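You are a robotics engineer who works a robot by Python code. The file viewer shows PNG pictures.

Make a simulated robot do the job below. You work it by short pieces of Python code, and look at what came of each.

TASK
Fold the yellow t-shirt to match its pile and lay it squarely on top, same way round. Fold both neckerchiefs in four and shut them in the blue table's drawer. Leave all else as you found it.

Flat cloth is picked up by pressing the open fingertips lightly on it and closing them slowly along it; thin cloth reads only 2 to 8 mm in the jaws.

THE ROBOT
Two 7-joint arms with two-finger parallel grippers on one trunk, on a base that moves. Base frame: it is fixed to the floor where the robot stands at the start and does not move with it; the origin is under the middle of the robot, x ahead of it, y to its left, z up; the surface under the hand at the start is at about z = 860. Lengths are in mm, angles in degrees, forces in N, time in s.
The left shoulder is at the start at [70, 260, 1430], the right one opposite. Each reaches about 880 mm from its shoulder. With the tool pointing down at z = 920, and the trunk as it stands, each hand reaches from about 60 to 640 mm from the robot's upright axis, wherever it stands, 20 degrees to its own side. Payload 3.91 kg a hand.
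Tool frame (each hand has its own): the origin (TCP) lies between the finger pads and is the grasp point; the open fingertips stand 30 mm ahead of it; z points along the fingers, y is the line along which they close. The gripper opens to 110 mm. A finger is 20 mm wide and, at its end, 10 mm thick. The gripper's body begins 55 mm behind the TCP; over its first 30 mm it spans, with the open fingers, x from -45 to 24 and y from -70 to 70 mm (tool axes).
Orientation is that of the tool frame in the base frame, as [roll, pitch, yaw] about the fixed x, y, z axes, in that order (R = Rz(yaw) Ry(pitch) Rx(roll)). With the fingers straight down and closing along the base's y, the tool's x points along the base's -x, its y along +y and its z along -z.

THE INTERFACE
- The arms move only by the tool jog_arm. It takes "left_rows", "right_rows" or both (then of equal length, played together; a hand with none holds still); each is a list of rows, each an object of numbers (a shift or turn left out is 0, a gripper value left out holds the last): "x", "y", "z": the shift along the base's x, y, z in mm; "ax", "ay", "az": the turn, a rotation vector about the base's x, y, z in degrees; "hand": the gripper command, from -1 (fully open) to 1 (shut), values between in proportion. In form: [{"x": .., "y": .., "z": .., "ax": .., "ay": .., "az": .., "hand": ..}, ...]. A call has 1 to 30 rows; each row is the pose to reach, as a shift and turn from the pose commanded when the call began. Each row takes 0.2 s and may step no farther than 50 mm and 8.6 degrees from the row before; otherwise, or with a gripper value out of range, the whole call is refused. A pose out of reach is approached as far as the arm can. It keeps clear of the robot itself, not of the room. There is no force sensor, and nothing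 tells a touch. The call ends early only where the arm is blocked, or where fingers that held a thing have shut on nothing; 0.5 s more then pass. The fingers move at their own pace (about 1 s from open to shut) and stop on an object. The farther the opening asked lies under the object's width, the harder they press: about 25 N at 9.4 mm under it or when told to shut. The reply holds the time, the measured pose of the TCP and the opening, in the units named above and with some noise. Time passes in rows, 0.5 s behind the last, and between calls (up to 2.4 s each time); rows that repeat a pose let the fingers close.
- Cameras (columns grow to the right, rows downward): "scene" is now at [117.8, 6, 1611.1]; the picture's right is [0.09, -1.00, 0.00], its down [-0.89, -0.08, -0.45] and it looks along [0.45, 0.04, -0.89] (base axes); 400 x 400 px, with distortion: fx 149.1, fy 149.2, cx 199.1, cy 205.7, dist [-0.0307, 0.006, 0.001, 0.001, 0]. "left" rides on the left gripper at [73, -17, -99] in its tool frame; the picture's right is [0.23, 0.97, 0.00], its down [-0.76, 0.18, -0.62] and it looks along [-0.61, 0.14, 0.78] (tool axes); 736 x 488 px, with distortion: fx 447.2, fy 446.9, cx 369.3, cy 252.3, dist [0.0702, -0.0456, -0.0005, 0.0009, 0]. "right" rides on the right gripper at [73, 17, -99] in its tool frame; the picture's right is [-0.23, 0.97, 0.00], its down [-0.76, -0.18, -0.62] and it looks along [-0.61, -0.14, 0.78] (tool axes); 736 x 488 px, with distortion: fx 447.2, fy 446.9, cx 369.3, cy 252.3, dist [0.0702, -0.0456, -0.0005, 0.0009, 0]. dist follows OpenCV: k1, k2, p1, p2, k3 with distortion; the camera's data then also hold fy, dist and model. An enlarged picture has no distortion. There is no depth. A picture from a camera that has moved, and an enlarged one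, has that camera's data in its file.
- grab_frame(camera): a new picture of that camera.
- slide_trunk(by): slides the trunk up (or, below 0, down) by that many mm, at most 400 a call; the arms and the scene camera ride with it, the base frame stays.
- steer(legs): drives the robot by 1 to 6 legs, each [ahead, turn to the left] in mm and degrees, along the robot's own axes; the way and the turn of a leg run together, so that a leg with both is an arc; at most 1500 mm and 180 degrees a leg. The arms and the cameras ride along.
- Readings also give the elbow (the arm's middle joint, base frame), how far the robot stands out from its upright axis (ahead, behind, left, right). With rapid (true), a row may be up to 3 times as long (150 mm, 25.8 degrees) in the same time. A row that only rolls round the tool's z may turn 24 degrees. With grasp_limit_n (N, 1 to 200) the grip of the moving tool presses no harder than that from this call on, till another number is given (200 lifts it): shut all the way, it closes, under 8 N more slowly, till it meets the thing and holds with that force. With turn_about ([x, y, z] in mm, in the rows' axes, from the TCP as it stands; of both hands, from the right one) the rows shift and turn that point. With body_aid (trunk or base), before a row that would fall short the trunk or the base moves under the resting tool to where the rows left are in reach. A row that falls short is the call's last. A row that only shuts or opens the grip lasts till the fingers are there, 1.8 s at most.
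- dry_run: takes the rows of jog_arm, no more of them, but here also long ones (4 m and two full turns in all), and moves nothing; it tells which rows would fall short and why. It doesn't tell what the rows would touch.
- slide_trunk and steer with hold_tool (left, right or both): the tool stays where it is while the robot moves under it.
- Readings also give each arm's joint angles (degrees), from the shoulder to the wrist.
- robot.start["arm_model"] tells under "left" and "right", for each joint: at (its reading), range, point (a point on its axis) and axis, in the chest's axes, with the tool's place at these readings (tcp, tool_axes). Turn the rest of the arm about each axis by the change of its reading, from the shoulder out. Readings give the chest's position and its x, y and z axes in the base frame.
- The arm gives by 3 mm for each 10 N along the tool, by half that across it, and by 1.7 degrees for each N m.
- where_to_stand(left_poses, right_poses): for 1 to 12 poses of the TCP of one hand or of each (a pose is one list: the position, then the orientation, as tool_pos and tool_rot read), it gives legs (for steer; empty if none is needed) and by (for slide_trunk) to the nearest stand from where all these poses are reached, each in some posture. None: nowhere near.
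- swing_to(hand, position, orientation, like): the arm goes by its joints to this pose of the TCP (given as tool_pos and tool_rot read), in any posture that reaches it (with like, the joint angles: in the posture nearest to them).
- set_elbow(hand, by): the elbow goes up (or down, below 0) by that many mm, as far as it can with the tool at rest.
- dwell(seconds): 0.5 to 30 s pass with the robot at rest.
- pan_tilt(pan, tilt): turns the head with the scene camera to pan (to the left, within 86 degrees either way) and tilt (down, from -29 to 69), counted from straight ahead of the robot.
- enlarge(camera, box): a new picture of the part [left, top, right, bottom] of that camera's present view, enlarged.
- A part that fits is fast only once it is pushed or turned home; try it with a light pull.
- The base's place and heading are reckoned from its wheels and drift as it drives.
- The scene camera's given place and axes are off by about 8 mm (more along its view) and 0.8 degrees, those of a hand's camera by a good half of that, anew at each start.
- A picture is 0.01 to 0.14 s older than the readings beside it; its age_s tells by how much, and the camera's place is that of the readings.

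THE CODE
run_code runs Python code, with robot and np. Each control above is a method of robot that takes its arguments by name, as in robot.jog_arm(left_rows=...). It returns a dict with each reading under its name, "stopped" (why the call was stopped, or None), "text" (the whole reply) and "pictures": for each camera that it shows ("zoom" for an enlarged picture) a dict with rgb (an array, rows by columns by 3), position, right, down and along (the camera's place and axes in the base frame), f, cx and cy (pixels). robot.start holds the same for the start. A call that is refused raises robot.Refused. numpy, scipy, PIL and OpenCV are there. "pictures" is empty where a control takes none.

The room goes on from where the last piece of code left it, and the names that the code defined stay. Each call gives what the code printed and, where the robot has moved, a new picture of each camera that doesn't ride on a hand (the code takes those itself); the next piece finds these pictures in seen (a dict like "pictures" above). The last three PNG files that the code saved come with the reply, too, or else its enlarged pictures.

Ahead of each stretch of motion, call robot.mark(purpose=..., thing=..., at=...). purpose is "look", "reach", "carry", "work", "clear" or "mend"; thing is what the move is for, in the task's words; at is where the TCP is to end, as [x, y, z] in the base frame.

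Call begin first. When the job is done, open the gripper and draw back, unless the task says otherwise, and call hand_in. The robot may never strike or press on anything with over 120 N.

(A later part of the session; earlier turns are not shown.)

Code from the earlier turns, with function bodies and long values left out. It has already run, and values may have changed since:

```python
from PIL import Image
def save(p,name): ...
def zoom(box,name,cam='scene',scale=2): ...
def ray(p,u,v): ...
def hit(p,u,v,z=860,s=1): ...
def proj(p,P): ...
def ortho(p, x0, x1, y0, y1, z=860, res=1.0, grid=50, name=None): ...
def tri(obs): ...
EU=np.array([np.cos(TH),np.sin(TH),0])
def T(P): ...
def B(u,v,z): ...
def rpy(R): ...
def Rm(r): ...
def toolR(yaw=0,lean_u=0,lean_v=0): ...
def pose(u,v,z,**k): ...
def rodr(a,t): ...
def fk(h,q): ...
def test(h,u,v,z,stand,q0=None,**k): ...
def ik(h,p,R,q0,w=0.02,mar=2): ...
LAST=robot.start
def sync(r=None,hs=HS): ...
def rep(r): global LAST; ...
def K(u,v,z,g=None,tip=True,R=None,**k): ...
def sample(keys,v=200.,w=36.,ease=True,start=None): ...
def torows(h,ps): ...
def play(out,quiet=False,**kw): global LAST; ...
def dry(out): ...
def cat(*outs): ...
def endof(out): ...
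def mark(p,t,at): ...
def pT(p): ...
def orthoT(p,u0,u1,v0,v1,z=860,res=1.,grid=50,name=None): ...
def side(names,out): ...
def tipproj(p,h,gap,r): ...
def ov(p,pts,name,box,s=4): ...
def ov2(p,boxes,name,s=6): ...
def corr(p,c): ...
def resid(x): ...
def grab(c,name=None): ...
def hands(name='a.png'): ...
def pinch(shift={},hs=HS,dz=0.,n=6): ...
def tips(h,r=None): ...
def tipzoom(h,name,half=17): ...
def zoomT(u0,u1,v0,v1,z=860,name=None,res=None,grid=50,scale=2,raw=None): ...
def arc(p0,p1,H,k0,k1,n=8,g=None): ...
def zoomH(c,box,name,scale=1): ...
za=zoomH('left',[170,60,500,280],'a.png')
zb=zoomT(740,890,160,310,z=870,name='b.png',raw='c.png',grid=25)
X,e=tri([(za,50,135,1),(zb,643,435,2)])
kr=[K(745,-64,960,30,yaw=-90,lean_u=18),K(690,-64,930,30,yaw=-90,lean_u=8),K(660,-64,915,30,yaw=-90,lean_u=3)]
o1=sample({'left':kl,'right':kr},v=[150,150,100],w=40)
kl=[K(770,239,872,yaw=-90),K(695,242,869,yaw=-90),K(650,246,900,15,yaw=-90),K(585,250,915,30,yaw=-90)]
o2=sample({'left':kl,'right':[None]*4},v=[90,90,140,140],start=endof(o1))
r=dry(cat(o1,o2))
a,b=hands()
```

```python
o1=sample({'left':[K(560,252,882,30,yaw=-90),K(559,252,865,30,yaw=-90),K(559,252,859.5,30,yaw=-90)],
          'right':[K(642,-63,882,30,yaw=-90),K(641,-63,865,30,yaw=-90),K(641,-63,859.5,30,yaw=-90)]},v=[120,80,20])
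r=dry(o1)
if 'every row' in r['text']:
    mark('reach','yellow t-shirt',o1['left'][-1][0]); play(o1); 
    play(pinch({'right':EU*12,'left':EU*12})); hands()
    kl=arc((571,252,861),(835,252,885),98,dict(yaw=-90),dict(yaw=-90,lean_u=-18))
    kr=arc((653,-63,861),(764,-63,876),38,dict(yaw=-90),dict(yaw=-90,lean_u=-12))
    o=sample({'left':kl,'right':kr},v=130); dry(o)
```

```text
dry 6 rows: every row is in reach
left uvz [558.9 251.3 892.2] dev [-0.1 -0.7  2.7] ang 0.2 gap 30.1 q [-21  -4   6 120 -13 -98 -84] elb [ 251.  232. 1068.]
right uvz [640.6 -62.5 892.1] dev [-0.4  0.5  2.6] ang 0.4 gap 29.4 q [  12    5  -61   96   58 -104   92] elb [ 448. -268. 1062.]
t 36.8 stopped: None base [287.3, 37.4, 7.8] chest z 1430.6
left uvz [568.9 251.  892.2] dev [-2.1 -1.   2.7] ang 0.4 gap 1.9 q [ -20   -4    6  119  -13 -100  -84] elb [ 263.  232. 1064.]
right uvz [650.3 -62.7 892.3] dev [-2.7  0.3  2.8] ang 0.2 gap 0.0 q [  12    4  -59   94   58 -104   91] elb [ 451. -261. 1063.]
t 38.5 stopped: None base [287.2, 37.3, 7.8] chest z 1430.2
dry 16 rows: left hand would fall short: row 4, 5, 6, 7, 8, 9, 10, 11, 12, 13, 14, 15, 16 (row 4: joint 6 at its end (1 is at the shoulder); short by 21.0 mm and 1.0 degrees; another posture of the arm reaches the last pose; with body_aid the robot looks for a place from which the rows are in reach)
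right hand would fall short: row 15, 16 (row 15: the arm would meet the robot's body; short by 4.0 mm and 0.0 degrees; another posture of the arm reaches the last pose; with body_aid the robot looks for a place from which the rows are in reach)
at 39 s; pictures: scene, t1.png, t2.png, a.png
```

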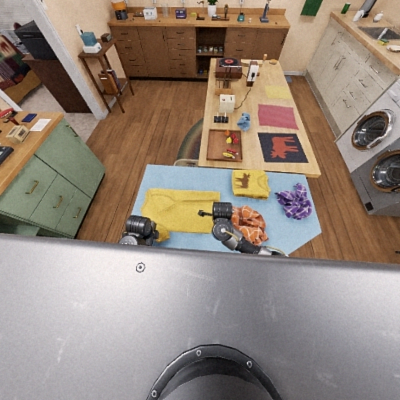

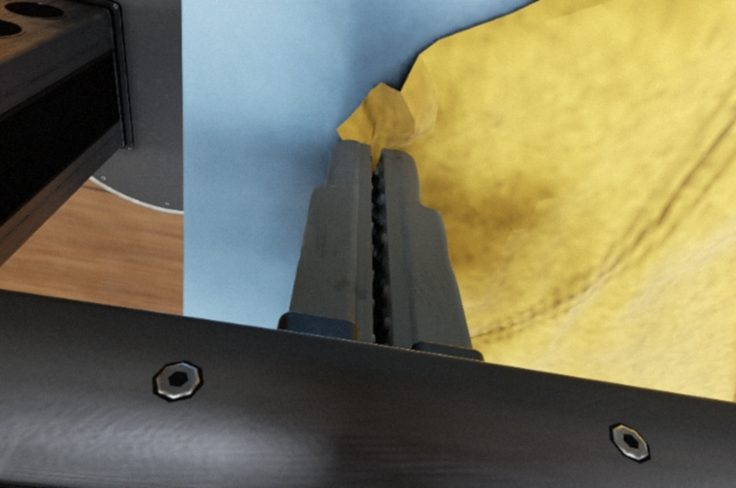

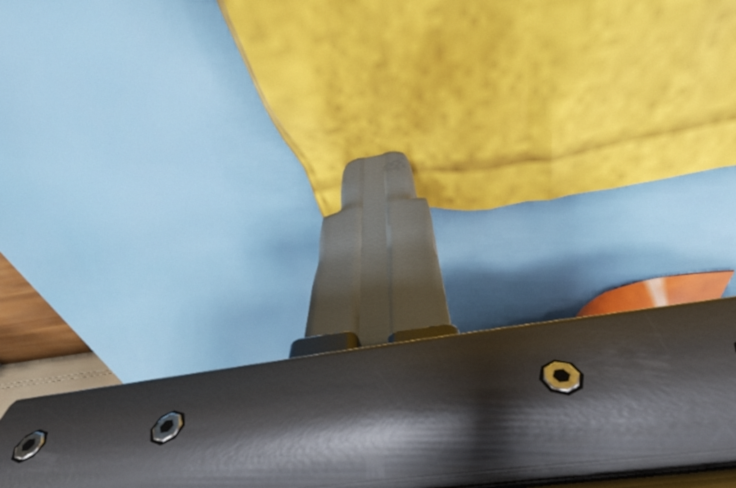

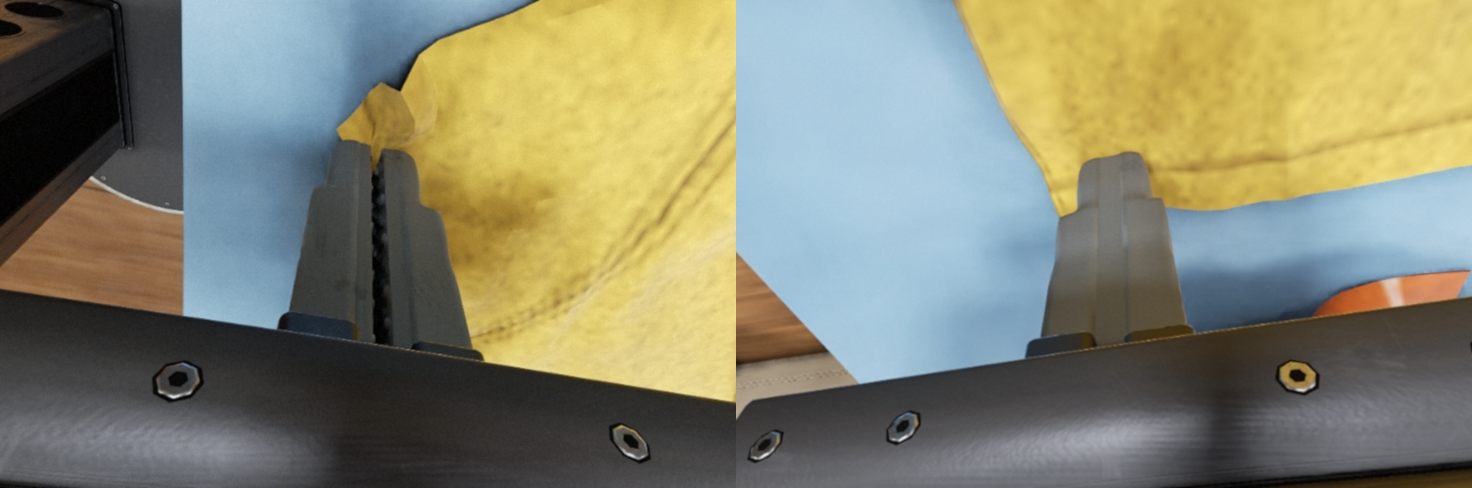

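```python
b=grab('right'); print([T(hit(b,u,v,862)) for u,v in [(322,214),(300,160),(220,0),(470,210)]])
o1=sample({'right':[K(650,-63,872,12,yaw=-90),K(641,-62,874,38,yaw=-90,lean_u=2.5),K(640,-62,865,38,yaw=-90,lean_u=2.5),K(640,-62,859.5,38,yaw=-90,lean_u=2.5)]},v=[60,60,50,20])
mark('mend','yellow t-shirt',o1['right'][-1][0]); play(o1); grab('right','b.png')
play(pinch({'right':EU*8},hs=['right'],n=8)); grab('right','c.png')
```

```text
[array([627.7, -71.1, 862. ]), array([626.9, -49.9, 862. ]), array([621.4,  -3.7, 862. ]), array([677.6, -80.6, 862. ])]
left uvz [570.1 251.  892.2] dev [-0.9 -1.   2.7] ang 0.3 gap 1.9 q [ -19   -4    6  119  -13 -100  -84] elb [ 263.  232. 1064.]
right uvz [638.2 -62.1 891.4] dev [-0.5 -0.1  1.9] ang 0.1 gap 38.1 q [  12    6  -64   97   60 -102   93] elb [ 448. -274. 1062.]
t 40.6 stopped: None base [287.3, 37.4, 7.8] chest z 1430.3
left uvz [570.  251.1 892.2] dev [-1.  -0.9  2.7] ang 0.2 gap 1.9 q [ -19   -4    6  119  -13 -100  -84] elb [ 263.  233. 1064.]
right uvz [645.  -61.7 892. ] dev [-1.7  0.3  2.5] ang 0.1 gap 3.8 q [  12    5  -62   96   60 -102   92] elb [ 449. -269. 1062.]
t 43.0 stopped: None base [287.2, 37.3, 7.8] chest z 1430.2
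at 43 s; pictures: scene, b.png, c.png
```

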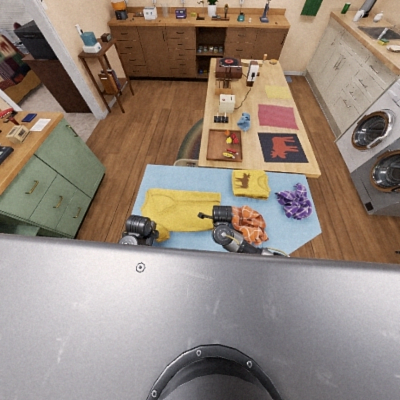

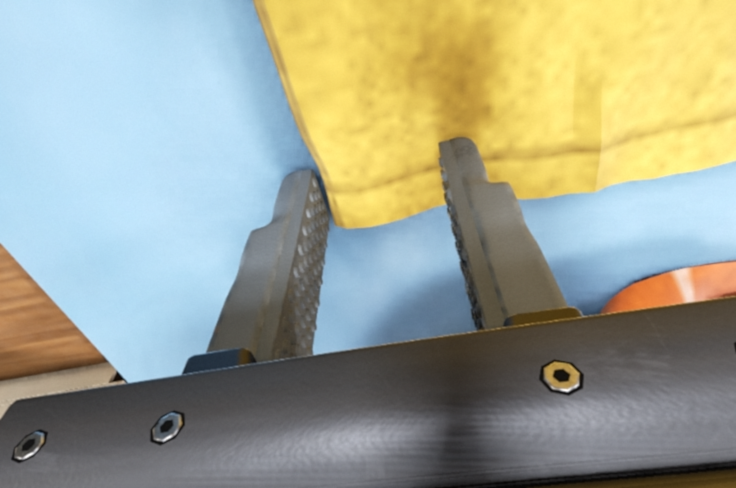

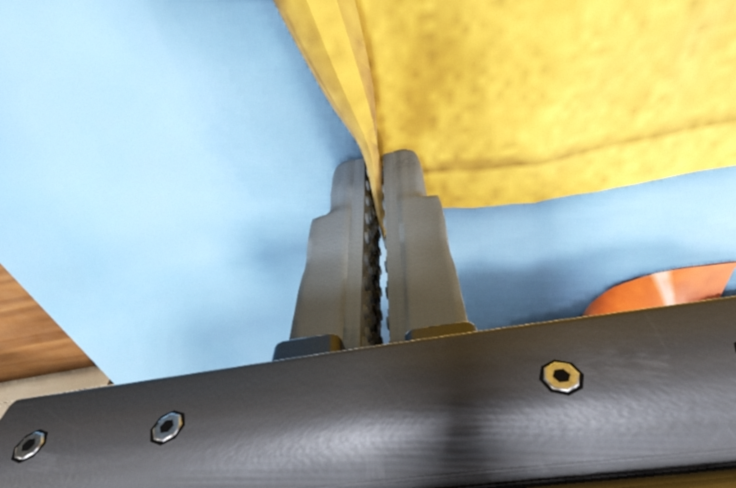

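```python
def arc2(p0,p1,H,kf,n=8,g=None):
    ks=[]
    for i in range(1,n+1):
        a=np.pi*i/n; f=(1-np.cos(a))/2; p=np.array(p0,float)*(1-f)+np.array(p1,float)*f; p[2]+=H*np.sin(a)
        ks.append(K(*p,g,**kf(i/n)))
    return ks
kl=arc2((571,252,861),(835,252,885),95,lambda s:dict(yaw=-90,lean_u=np.interp(s,[0,.25,.5,.75,1],[0,8,8,-1,-14])))
kr=arc2((648,-62,861),(764,-63,876),38,lambda s:dict(yaw=-90,lean_u=np.interp(s,[0,.5,1],[2.5,0,-8])))
o=sample({'left':kl,'right':kr},v=130); r=dry(o)
if 'every row' in r['text']:
    mark('work','yellow t-shirt',o['left'][-1][0]); play(o); hands(); zoomT(560,1080,-130,420,name='b.png',raw='c.png')
```

```text
dry 16 rows: left hand would fall short: row 10 (row 10: joint 6 at its end (1 is at the shoulder); short by 5.0 mm and 1.0 degrees; another posture of the arm reaches the last pose; with body_aid the robot looks for a place from which the rows are in reach)
at 43 s; pictures: scene
```

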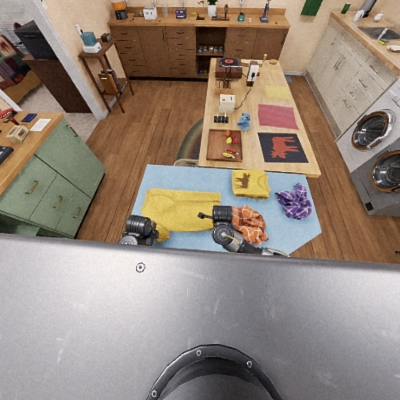

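```python
kl=arc2((571,252,861),(835,252,885),95,lambda s:dict(yaw=-90,lean_u=np.interp(s,[0,.25,.5,.75,1],[0,9,12,2,-14])))
o=sample({'left':kl,'right':kr},v=130); r=dry(o)
if 'every row' in r['text']:
    mark('work','yellow t-shirt',o['left'][-1][0]); play(o); hands(); zoomT(560,1080,-130,420,name='b.png',raw='c.png')
```

```text
dry 16 rows: every row is in reach
left uvz [841.9 251.5 914.5] dev [-0.4 -0.5  0.4] ang 0.1 gap 1.9 q [  30   -1    3   62  -10 -106  -82] elb [ 578.  253. 1119.]
right uvz [767.1 -62.9 909.3] dev [-1.1  0.1  3.6] ang 0.7 gap 2.6 q [  24   -9  -38   69   52 -105   76] elb [ 531. -186. 1102.]
t 46.8 stopped: None base [287.2, 37.3, 7.8] chest z 1430.2
at 47 s; pictures: scene, a.png, b.png, c.png
```

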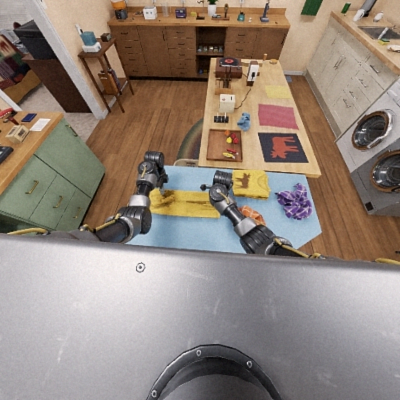

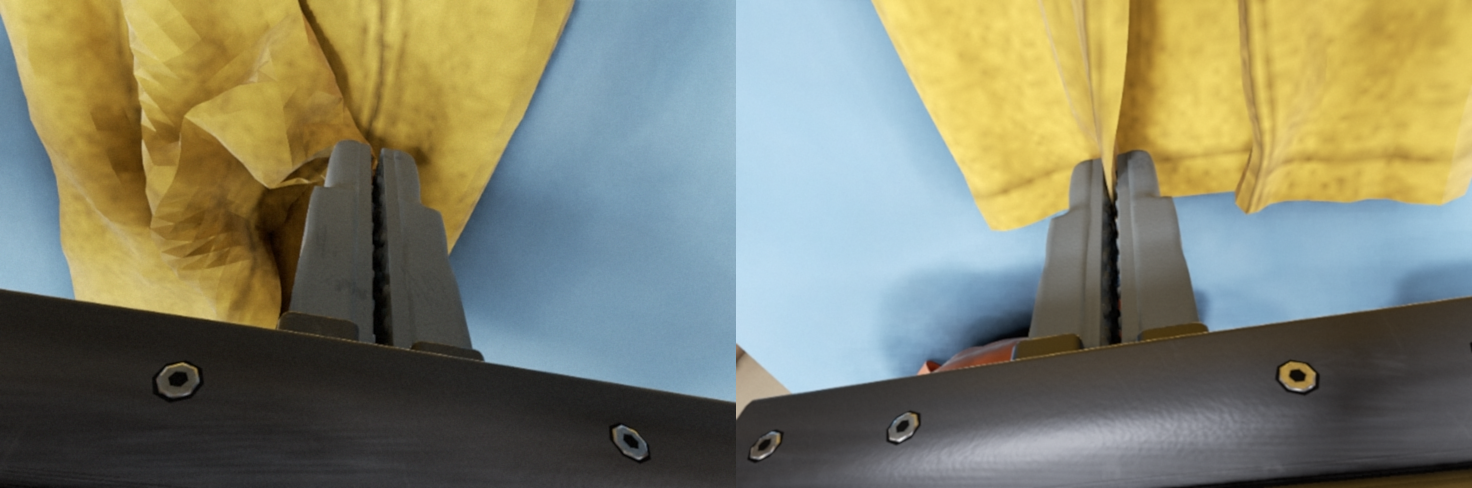

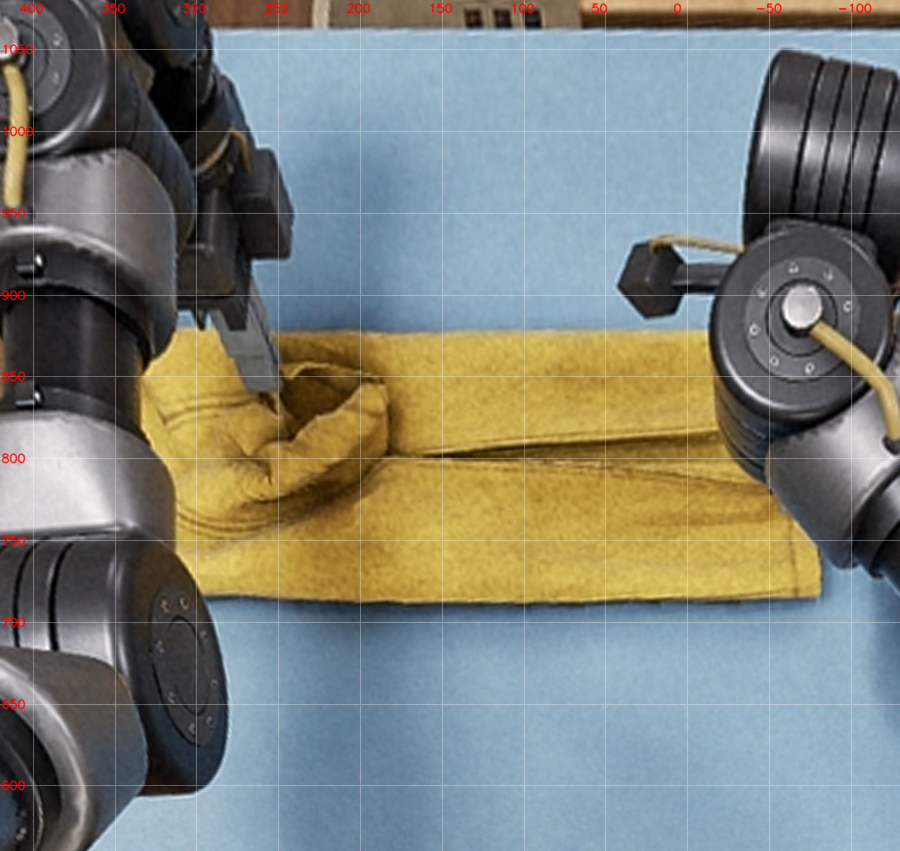

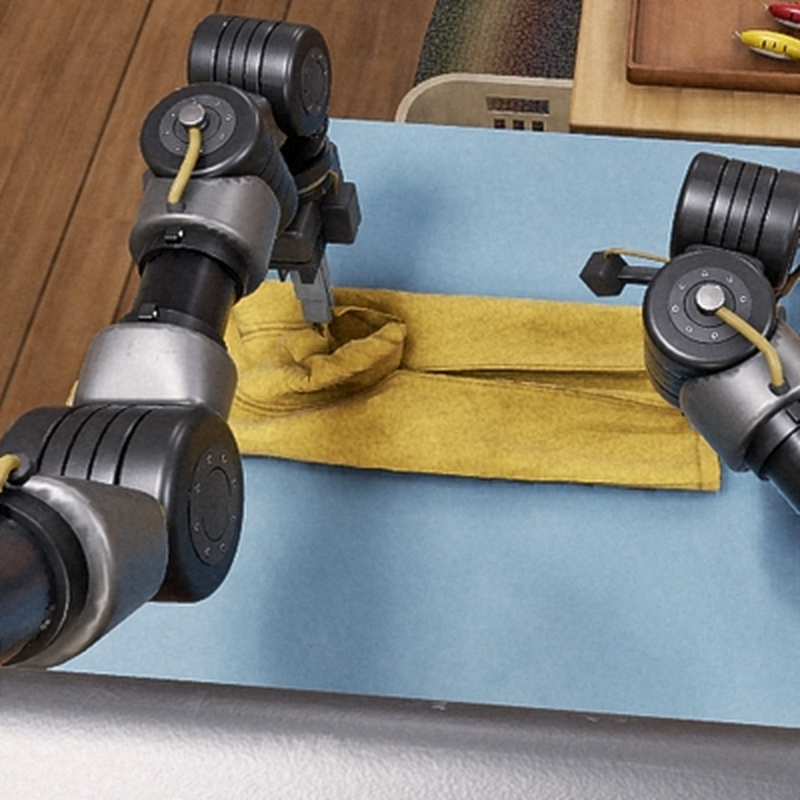

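```python
kl=[K(840,252,885,12,yaw=-90,lean_u=-13),K(850,252,886,24,yaw=-90,lean_u=-11),K(848,252,905,24,yaw=-90,lean_u=-6),K(815,248,930,14,yaw=-90,lean_u=4)]
kr=[K(767,-63,874,12,yaw=-90,lean_u=-5),K(790,-63,872,12,yaw=-90,lean_u=0),K(798,-66,895,14,yaw=-90,lean_u=2),K(790,-100,950,30,yaw=-90,lean_u=10)]
o=sample({'left':kl,'right':kr},v=[30,60,100,140]); r=dry(o)
if 'every row' in r['text']:
    mark('clear','yellow t-shirt',o['left'][-1][0]); play(o); a,b=hands(); zb=zoomT(660,940,120,400,z=870,name='b.png',raw='c.png',grid=25)
```

```text
dry 8 rows: right hand would fall short: row 2, 3, 4 (row 2: the arm would meet the robot's body; short by 6.0 mm and 3.0 degrees; another posture of the arm reaches the last pose; with body_aid the robot looks for a place from which the rows are in reach)
at 47 s; pictures: scene
```

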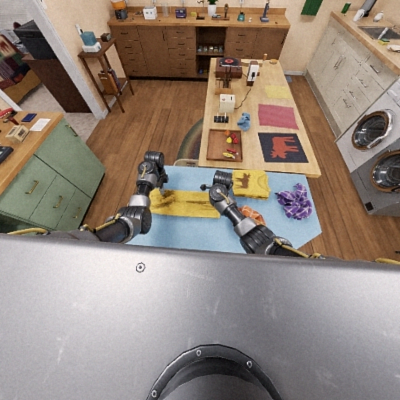

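```python
for l in [(0,6,8,14),(2,10,12,16),(-3,4,10,14)]:
    kr=[K(767,-63,875,12,yaw=-90,lean_u=l[0]),K(790,-63,873,12,yaw=-90,lean_u=l[1]),K(798,-66,895,14,yaw=-90,lean_u=l[2]),K(790,-100,950,30,yaw=-90,lean_u=l[3])]
    o=sample({'left':kl,'right':kr},v=[30,60,100,140],w=25); r=dry(o)
    if 'every row' in r['text']:
        mark('clear','yellow t-shirt',o['left'][-1][0]); play(o); a,b=hands(); zb=zoomT(660,940,120,400,z=870,name='b.png',raw='c.png',grid=25); break
```

```text
dry 8 rows: every row is in reach
left uvz [813.4 247.7 959.7] dev [ 0.5 -0.3 -0.2] ang 0.2 gap 12.8 q [  17   -2    4   92  -12 -106  -82] elb [ 499.  243. 1077.]
right uvz [782.  -99.1 982.1] dev [-0.8  0.9  3. ] ang 0.3 gap 29.4 q [  22    6  -50   98   49 -103   91] elb [ 520. -279. 1087.]
t 49.6 stopped: None base [287.3, 37.4, 7.8] chest z 1429.6
at 50 s; pictures: scene, a.png, b.png, c.png
```

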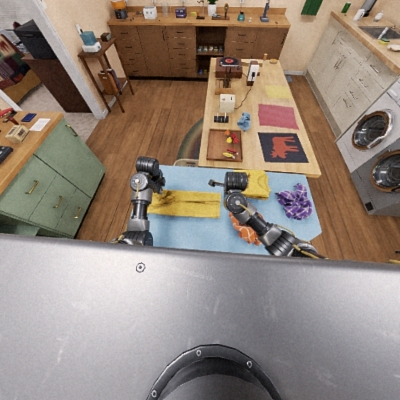

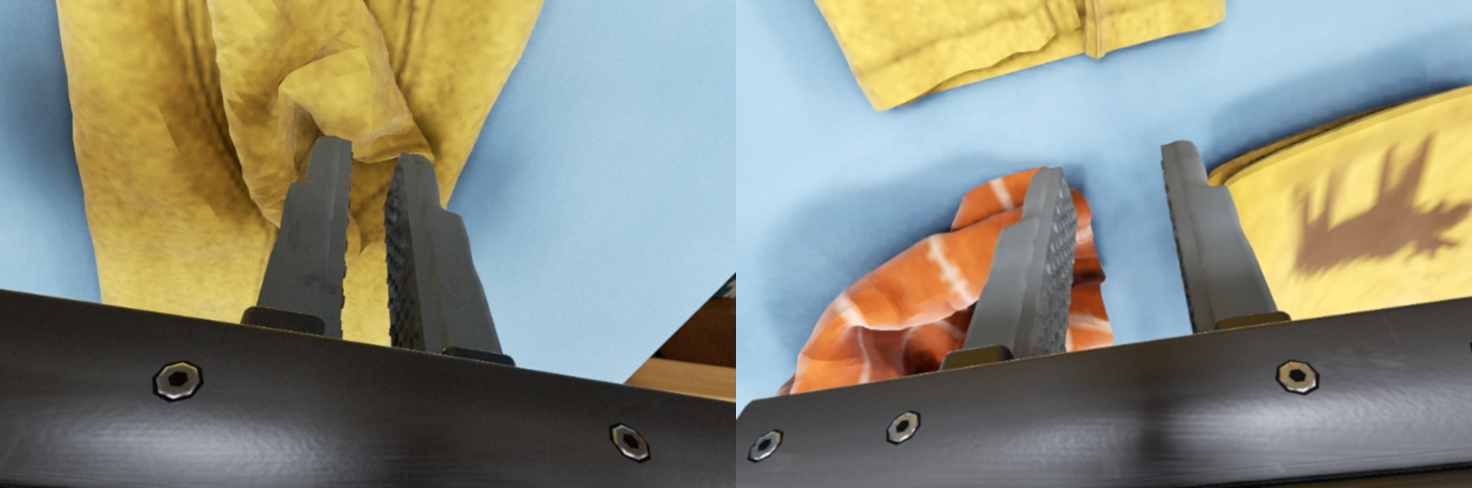

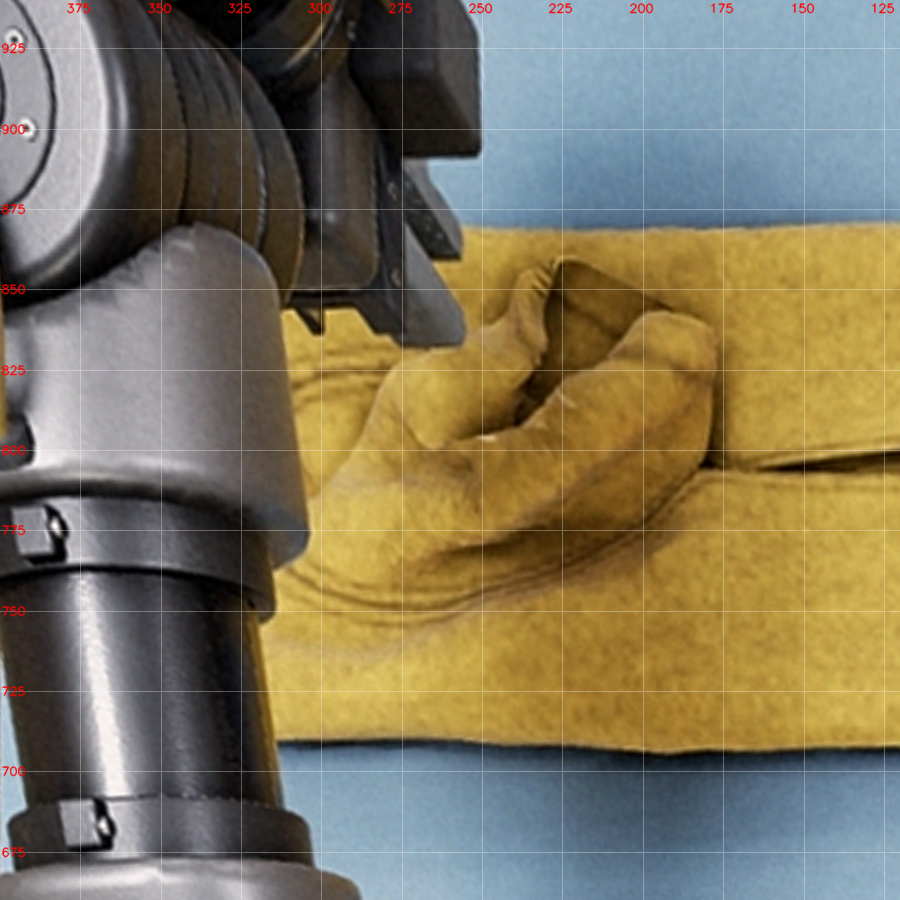

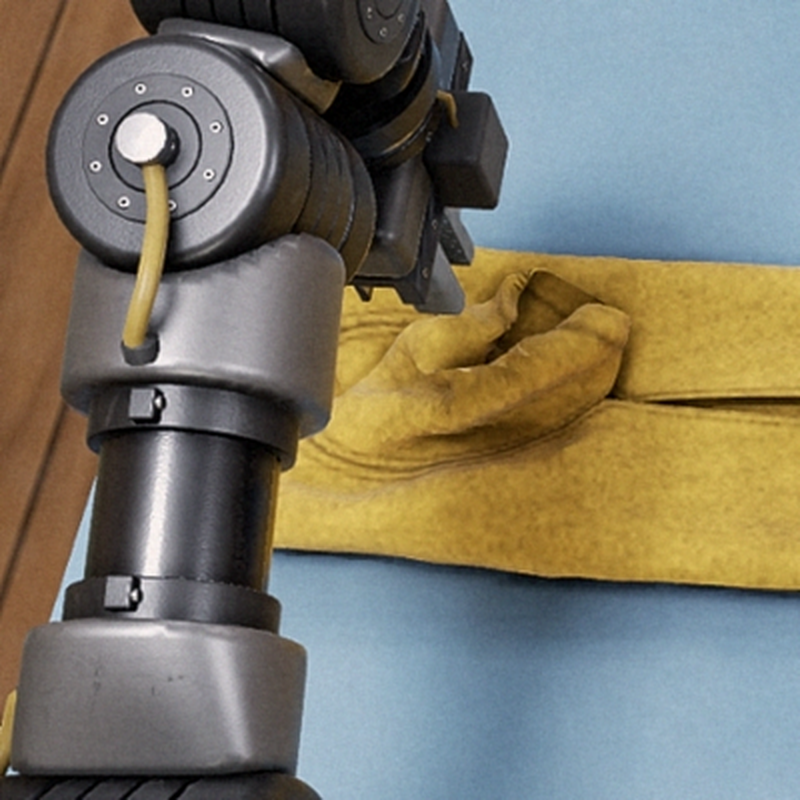

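```python
sync(hs=['right'])
kl=[K(765,243,915,4,yaw=-90,lean_u=3),K(748,241,880,4,yaw=-90)]
o1=sample({'left':kl},v=[130,100])
kl=[K(800,241,876,yaw=-90),K(885,243,873,yaw=-90),K(895,260,910,15,yaw=-80),K(850,310,935,45,yaw=-40,lean_u=6),K(800,335,925,70,yaw=0,lean_u=6)]
o2=sample({'left':kl},v=[80,80,120,140,140],start=endof(o1),w=40)
r=dry(cat(o1,o2))
st=(289,-4,1430)
for yw in (0,-180):
    q=LAST['left_joint angles'][:6]+[-80 if yw else 0]
    for (v_,z_) in [(330,892),(270,1000),(140,1050),(30,1000),(-30,910)]:
        q=test('left',790,v_,z_,st,q0=q,yaw=yw)
```

```text
dry 27 rows: left hand would fall short: row 26, 27 (row 26: the arm would meet the robot's body; short by 11.0 mm and 8.0 degrees; another posture of the arm reaches the last pose; with body_aid the robot looks for a place from which the rows are in reach)
left (790, 330, 892) {'yaw': 0} err 0 0 [ 15   2  13  83 -11 -98  -2] elbow [ 485  276 1072]
left (790, 270, 1000) {'yaw': 0} err 8 3 [  16    0    2  100    0 -113   -2] elbow [ 491  260 1074]
left (790, 140, 1050) {'yaw': 0} err 23 9 [  18   -5  -14  104    0 -113   15] elbow [ 501  218 1080]
left (790, 30, 1000) {'yaw': 0} err 0 0 [  23  -11  -26   87    2 -112   27] elbow [ 527  170 1101]
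left (790, -30, 910) {'yaw': 0} err 0 0 [ 24 -15 -31  65   3 -94  31] elbow [ 530  141 1112]
left (790, 330, 892) {'yaw': -180} err 0 0 [  20    1   25   76  -58  -98 -147] elbow [ 512  278 1083]
left (790, 270, 1000) {'yaw': -180} err 10 4 [  17   -5   13  100  -22 -113 -170] elbow [ 496  228 1077]
left (790, 140, 1050) {'yaw': -180} err 23 9 [  17   -5  -14  104    0 -113 -165] elbow [ 501  218 1080]
left (790, 30, 1000) {'yaw': -180} err 0 0 [  23  -11  -26   87    2 -112 -153] elbow [ 527  170 1101]
left (790, -30, 910) {'yaw': -180} err 0 0 [  24  -15  -31   65    3  -94 -149] elbow [ 530  141 1111]
at 50 s; pictures: scene
```

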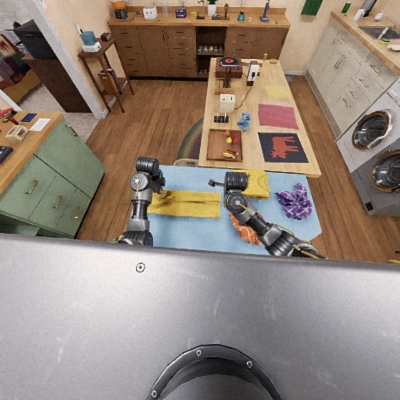

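```python
kl=[K(800,241,876,yaw=-90),K(885,243,873,yaw=-90),K(895,258,905,15,yaw=-100),K(850,305,925,45,yaw=-140,lean_u=3),K(797,335,915,70,yaw=-178,lean_u=2)]
o2=sample({'left':kl},v=[80,80,120,140,140],start=endof(o1),w=40)
r=dry(cat(o1,o2))
if 'every row' in r['text']:
    mark('work','yellow t-shirt',B(885,243,903)); play(cat(o1,o2)); a,b=hands(); zb=zoomT(560,1080,-130,420,z=866,name='b.png')
    orthoT(a,650,950,150,450,866,.4,25,'c.png')
```

```text
dry 26 rows: every row is in reach
left uvz [796.2 334.9 944.9] dev [ 0.2 -0.1 -0.1] ang 0.3 gap 71.0 q [  22   -5   35   87  -56 -108 -154] elb [ 524.  239. 1089.]
right uvz [781.9 -99.2 982.1] dev [-0.  -0.1  0. ] ang 0.0 gap 29.4 q [  22    6  -50   98   49 -103   91] elb [ 520. -279. 1088.]
t 55.5 stopped: None base [287.3, 37.3, 7.8] chest z 1430.1
at 56 s; pictures: scene, a.png, b.png, c.png
```

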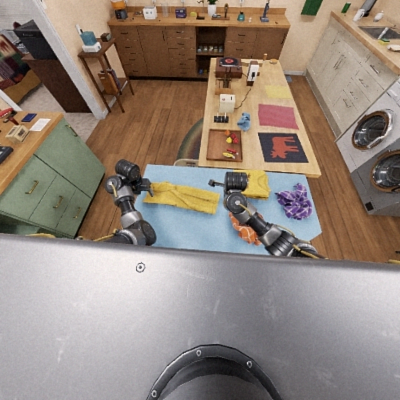

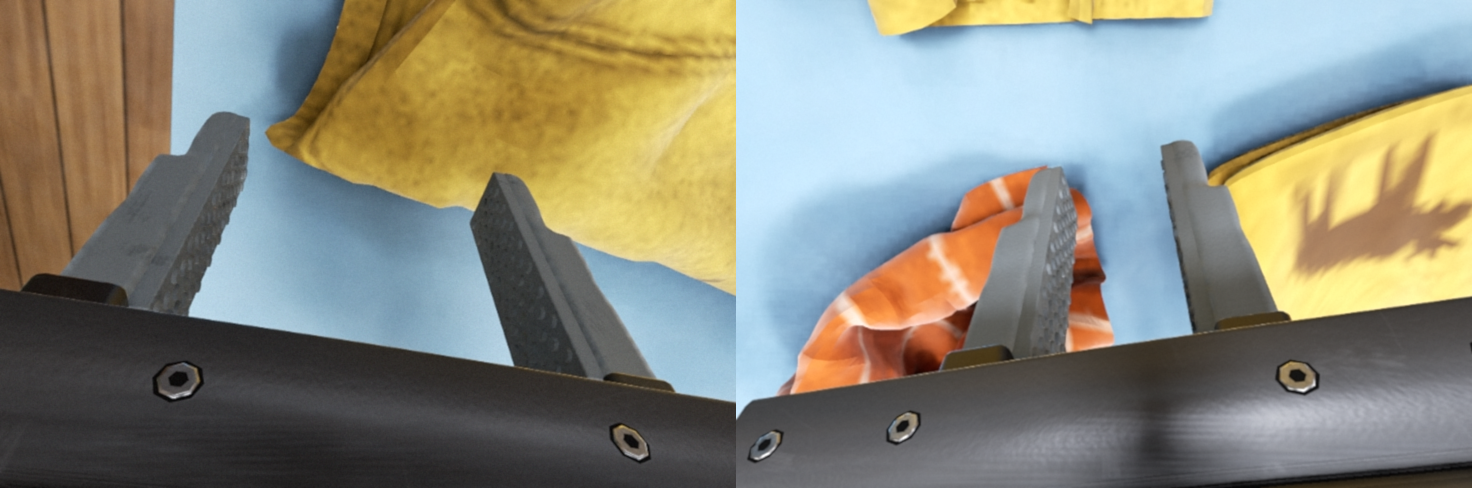

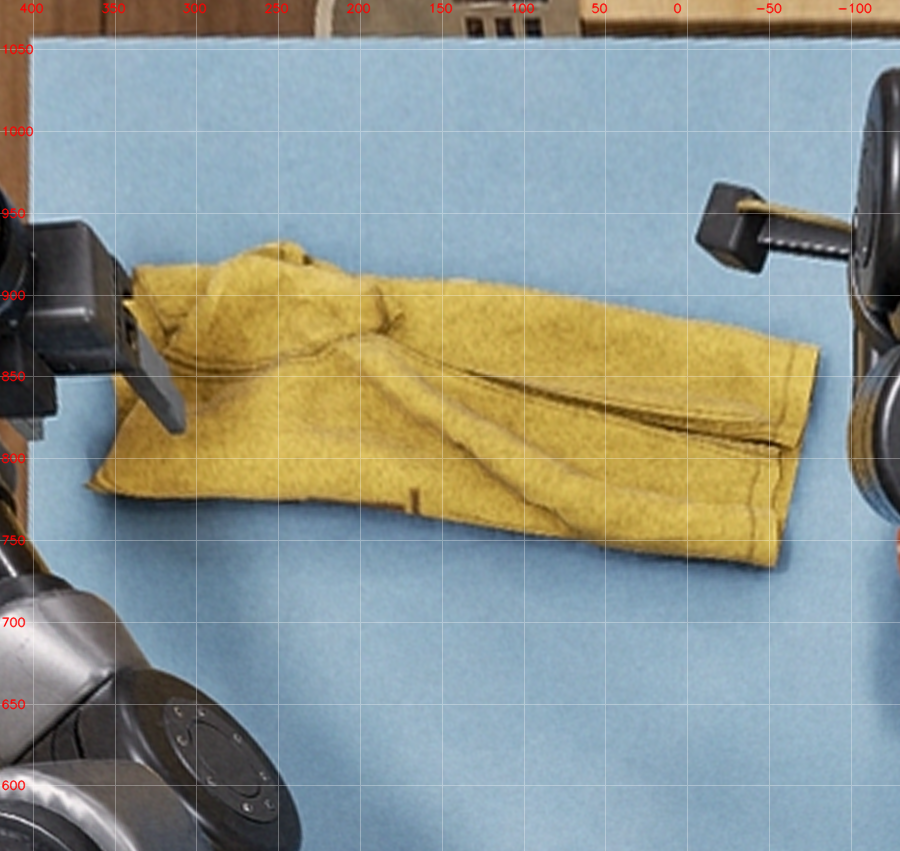

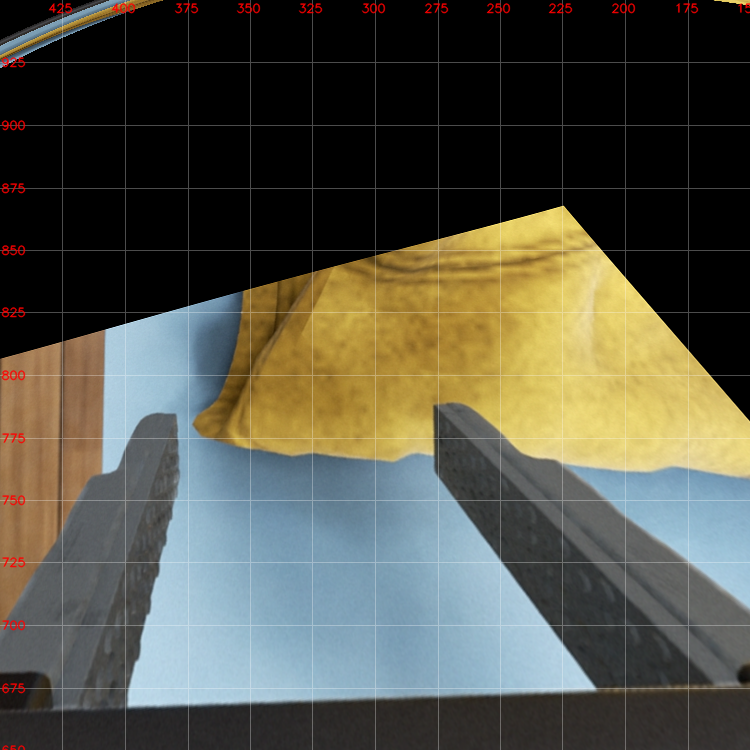

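```python
za=zoomT(720,980,130,390,z=868,name='a.png',grid=25)
zb=zoomT(690,950,-100,160,z=866,name='b.png',grid=25)
b=grab('right'); orthoT(b,680,950,-160,-20,864,.3,25,'c.png')
```

```text
at 56 s; pictures: a.png, b.png, c.png
```

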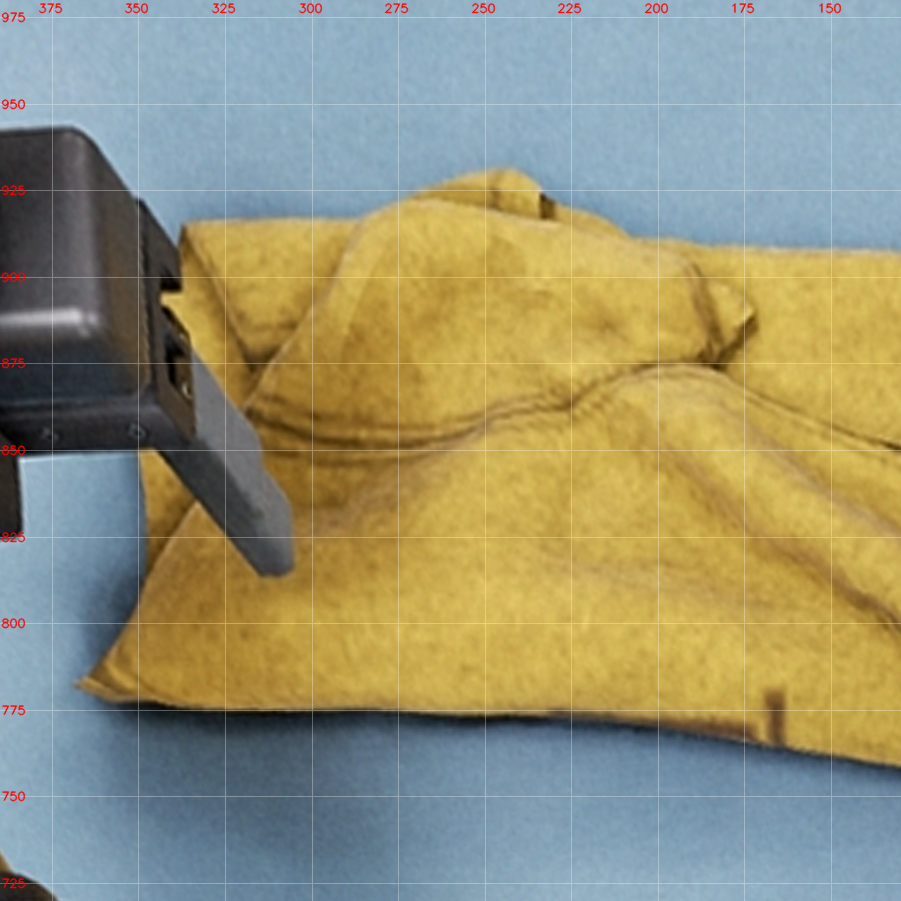

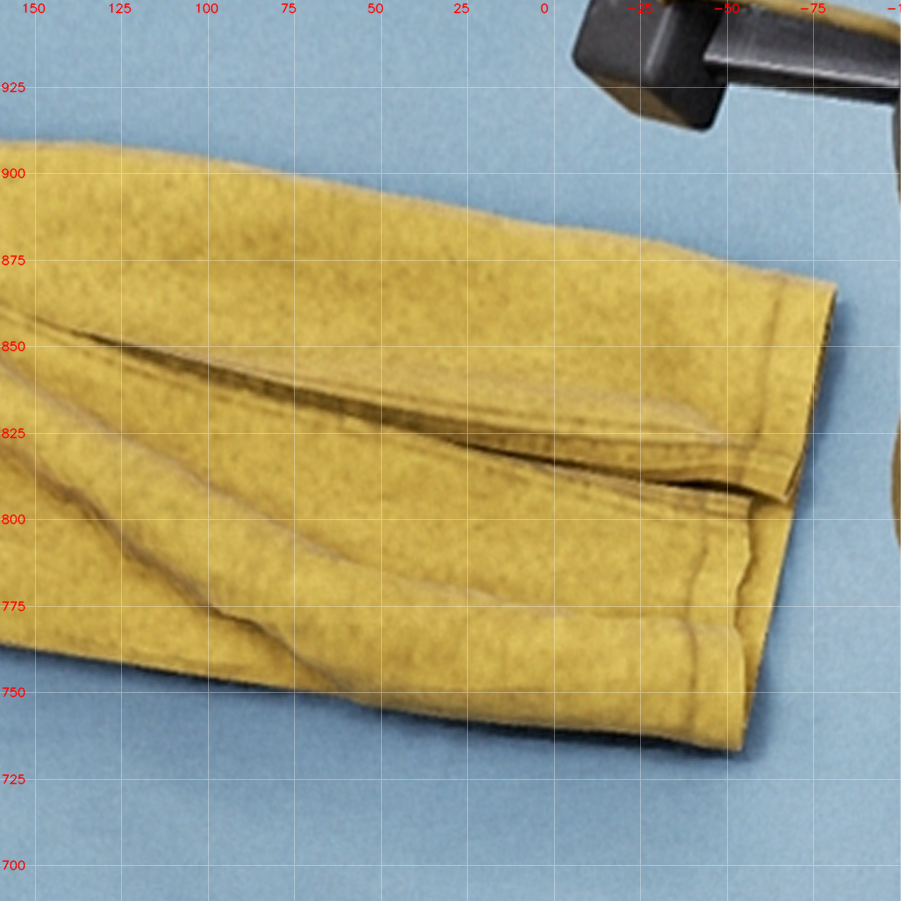

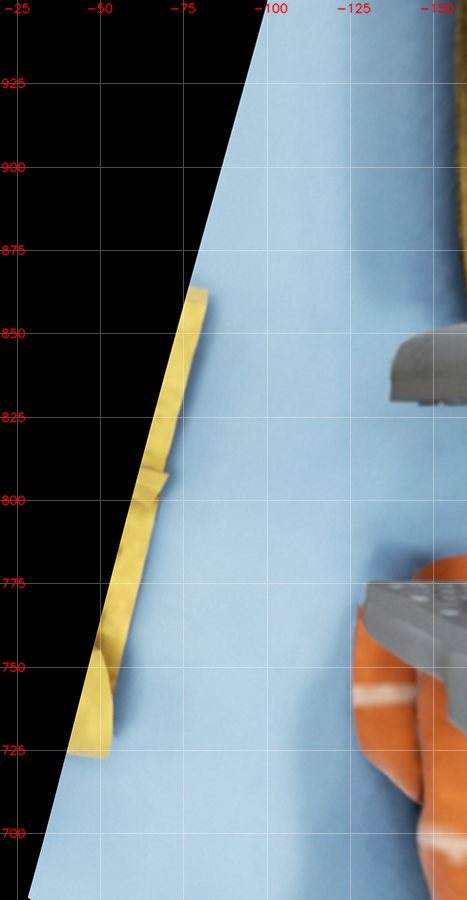

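```python
o=sample({'left':[K(850,300,935,58,yaw=-135,lean_u=4),K(900,255,925,46,yaw=-90,lean_u=2)],'right':[K(788,-62,945,36,yaw=-90,lean_u=10),K(782,-35,915,36,yaw=-90,lean_u=6)]},v=150,w=40)
r=dry(o)
if 'every row' in r['text']:
    mark('mend','yellow t-shirt',o['left'][-1][0]); play(o); a,b=hands()
    za=zoomT(720,980,130,390,z=868,name='b.png',grid=25)
    orthoT(a,780,980,150,350,872,.33,25,'t3.png'); orthoT(b,690,890,-130,70,868,.33,25,'t4.png'); side(['t3.png','t4.png'],'c.png')
```

```text
dry 13 rows: every row is in reach
left uvz [899.5 254.4 955.4] dev [ 0.5 -0.6  0.4] ang 0.3 gap 45.8 q [ 32   0   4  68 -15 -98 -78] elb [ 585.  257. 1124.]
right uvz [778.6 -35.6 944.7] dev [-0.3 -0.6 -0.1] ang 0.2 gap 35.5 q [  23   -6  -46   82   46 -101   89] elb [ 521. -202. 1094.]
t 58.6 stopped: None base [287.2, 37.3, 7.8] chest z 1430.1
at 59 s; pictures: scene, t3.png, t4.png, c.png
```

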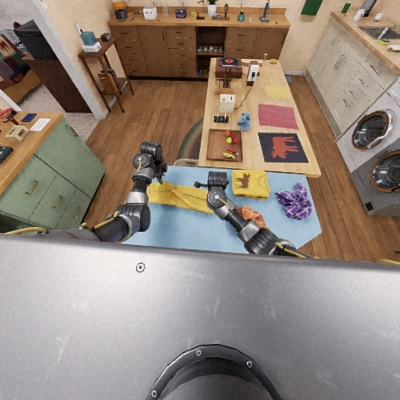

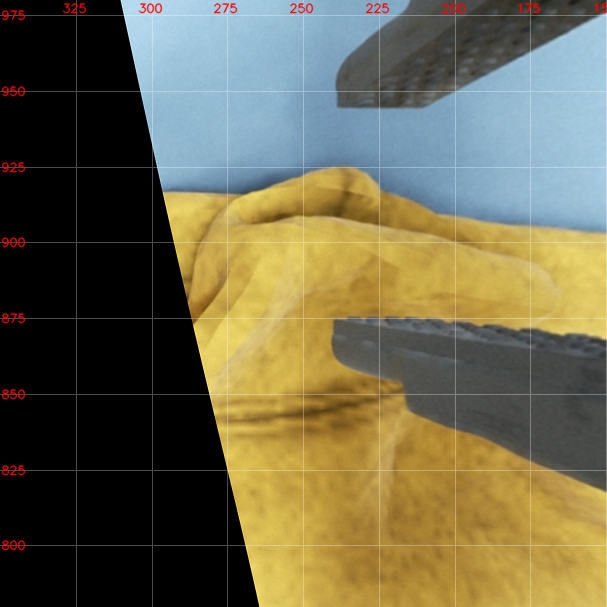

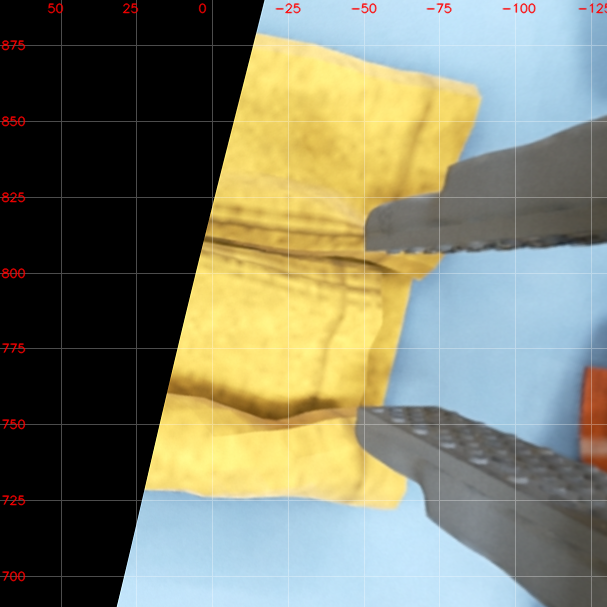

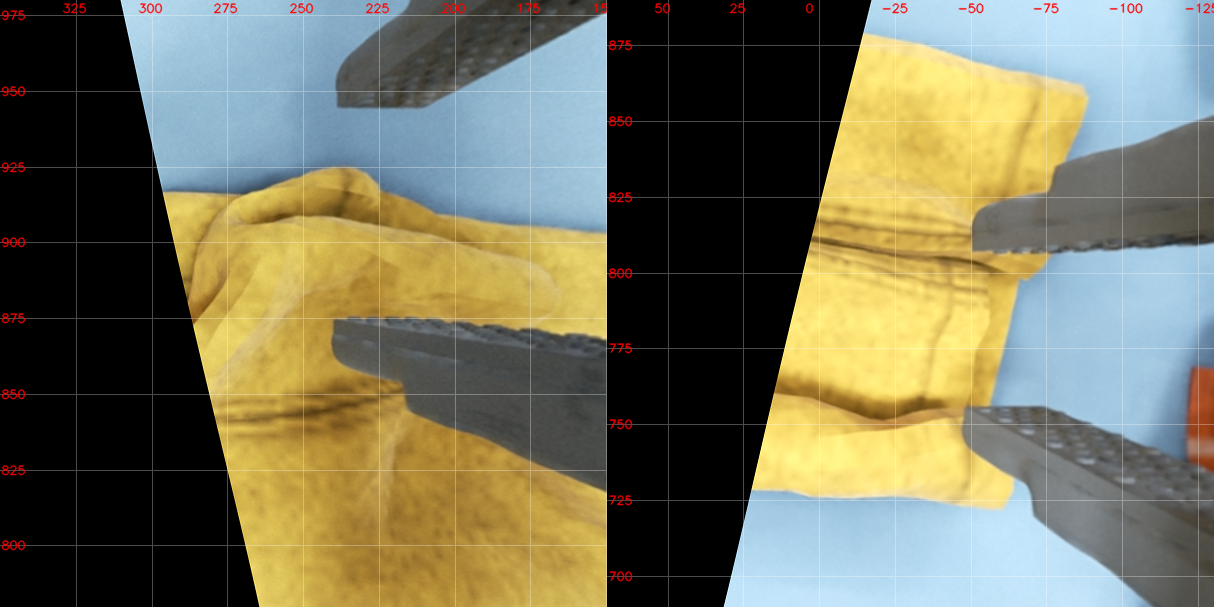

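```python
a,b=hands('a.png')
za=zoomT(820,960,160,300,z=875,raw='b.png')
Image.open('a.png').save('a.png')
```

```text
at 59 s; pictures: t2.png, b.png, a.png
```

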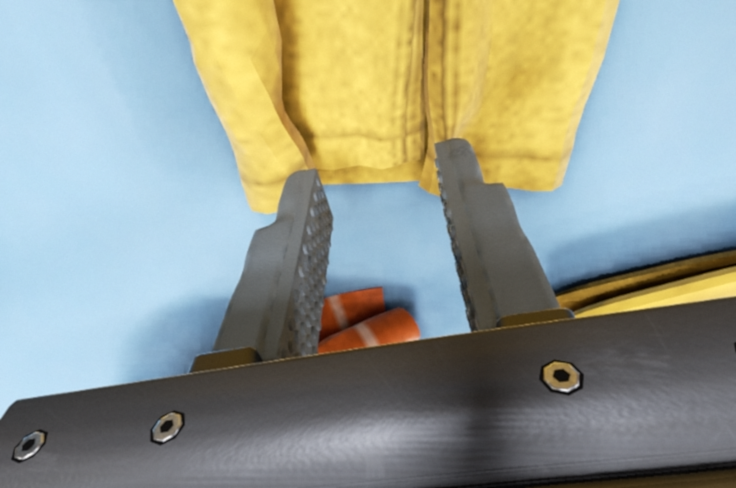

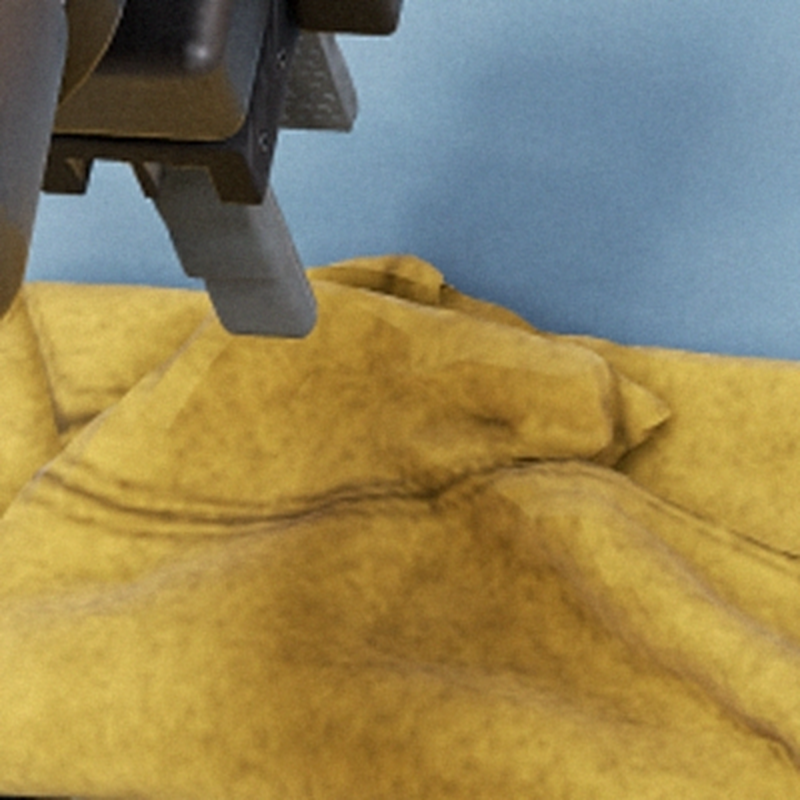

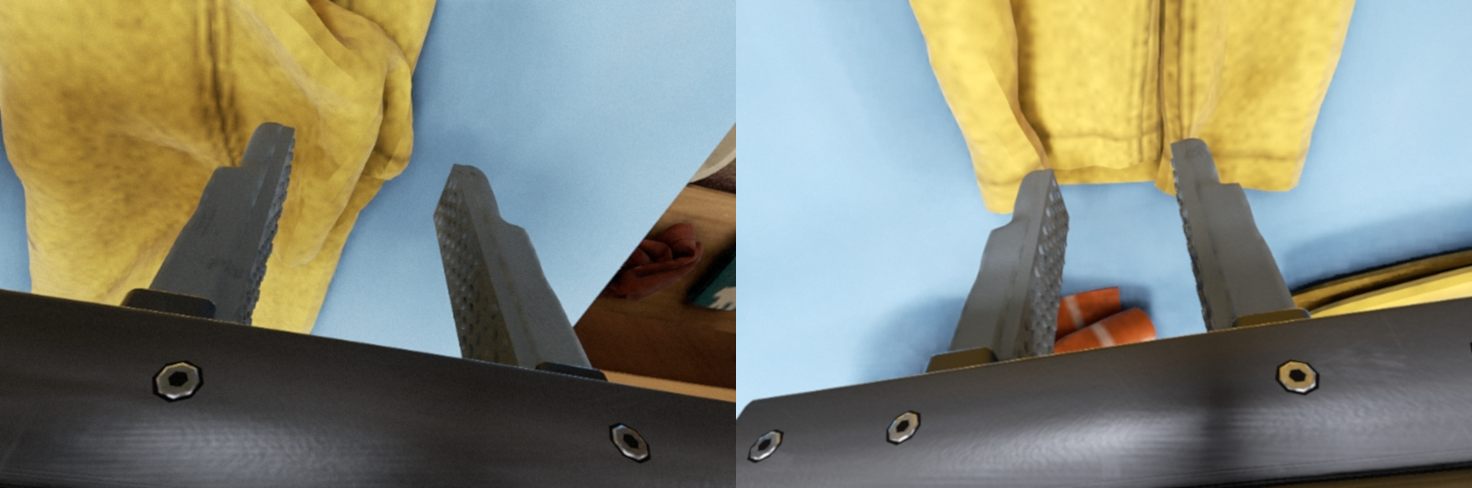

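```python
o=sample({'left':[K(908,248,895,48,yaw=-90),K(908,248,877,48,yaw=-90),K(908,248,873,48,yaw=-90)],'right':[K(778,-36,885,31,yaw=-90,lean_u=1),K(778,-36,868,31,yaw=-90),K(778,-36,863,31,yaw=-90)]},v=[100,70,20])
r=dry(o)
if 'every row' in r['text']:
    mark('mend','yellow t-shirt',o['left'][-1][0]); play(o); hands('b.png')
    play(pinch({'left':EU*4},n=7)); hands('a.png'); Image.open('b.png').save('b.png'); Image.open('a.png').save('a.png')
```

```text
dry 6 rows: right hand would fall short: row 2, 3, 4, 5, 6 (row 2: the arm would meet the robot's body; short by 7.0 mm and 1.0 degrees; another posture of the arm reaches the last pose; with body_aid the robot looks for a place from which the rows are in reach)
at 59 s; pictures: scene
```

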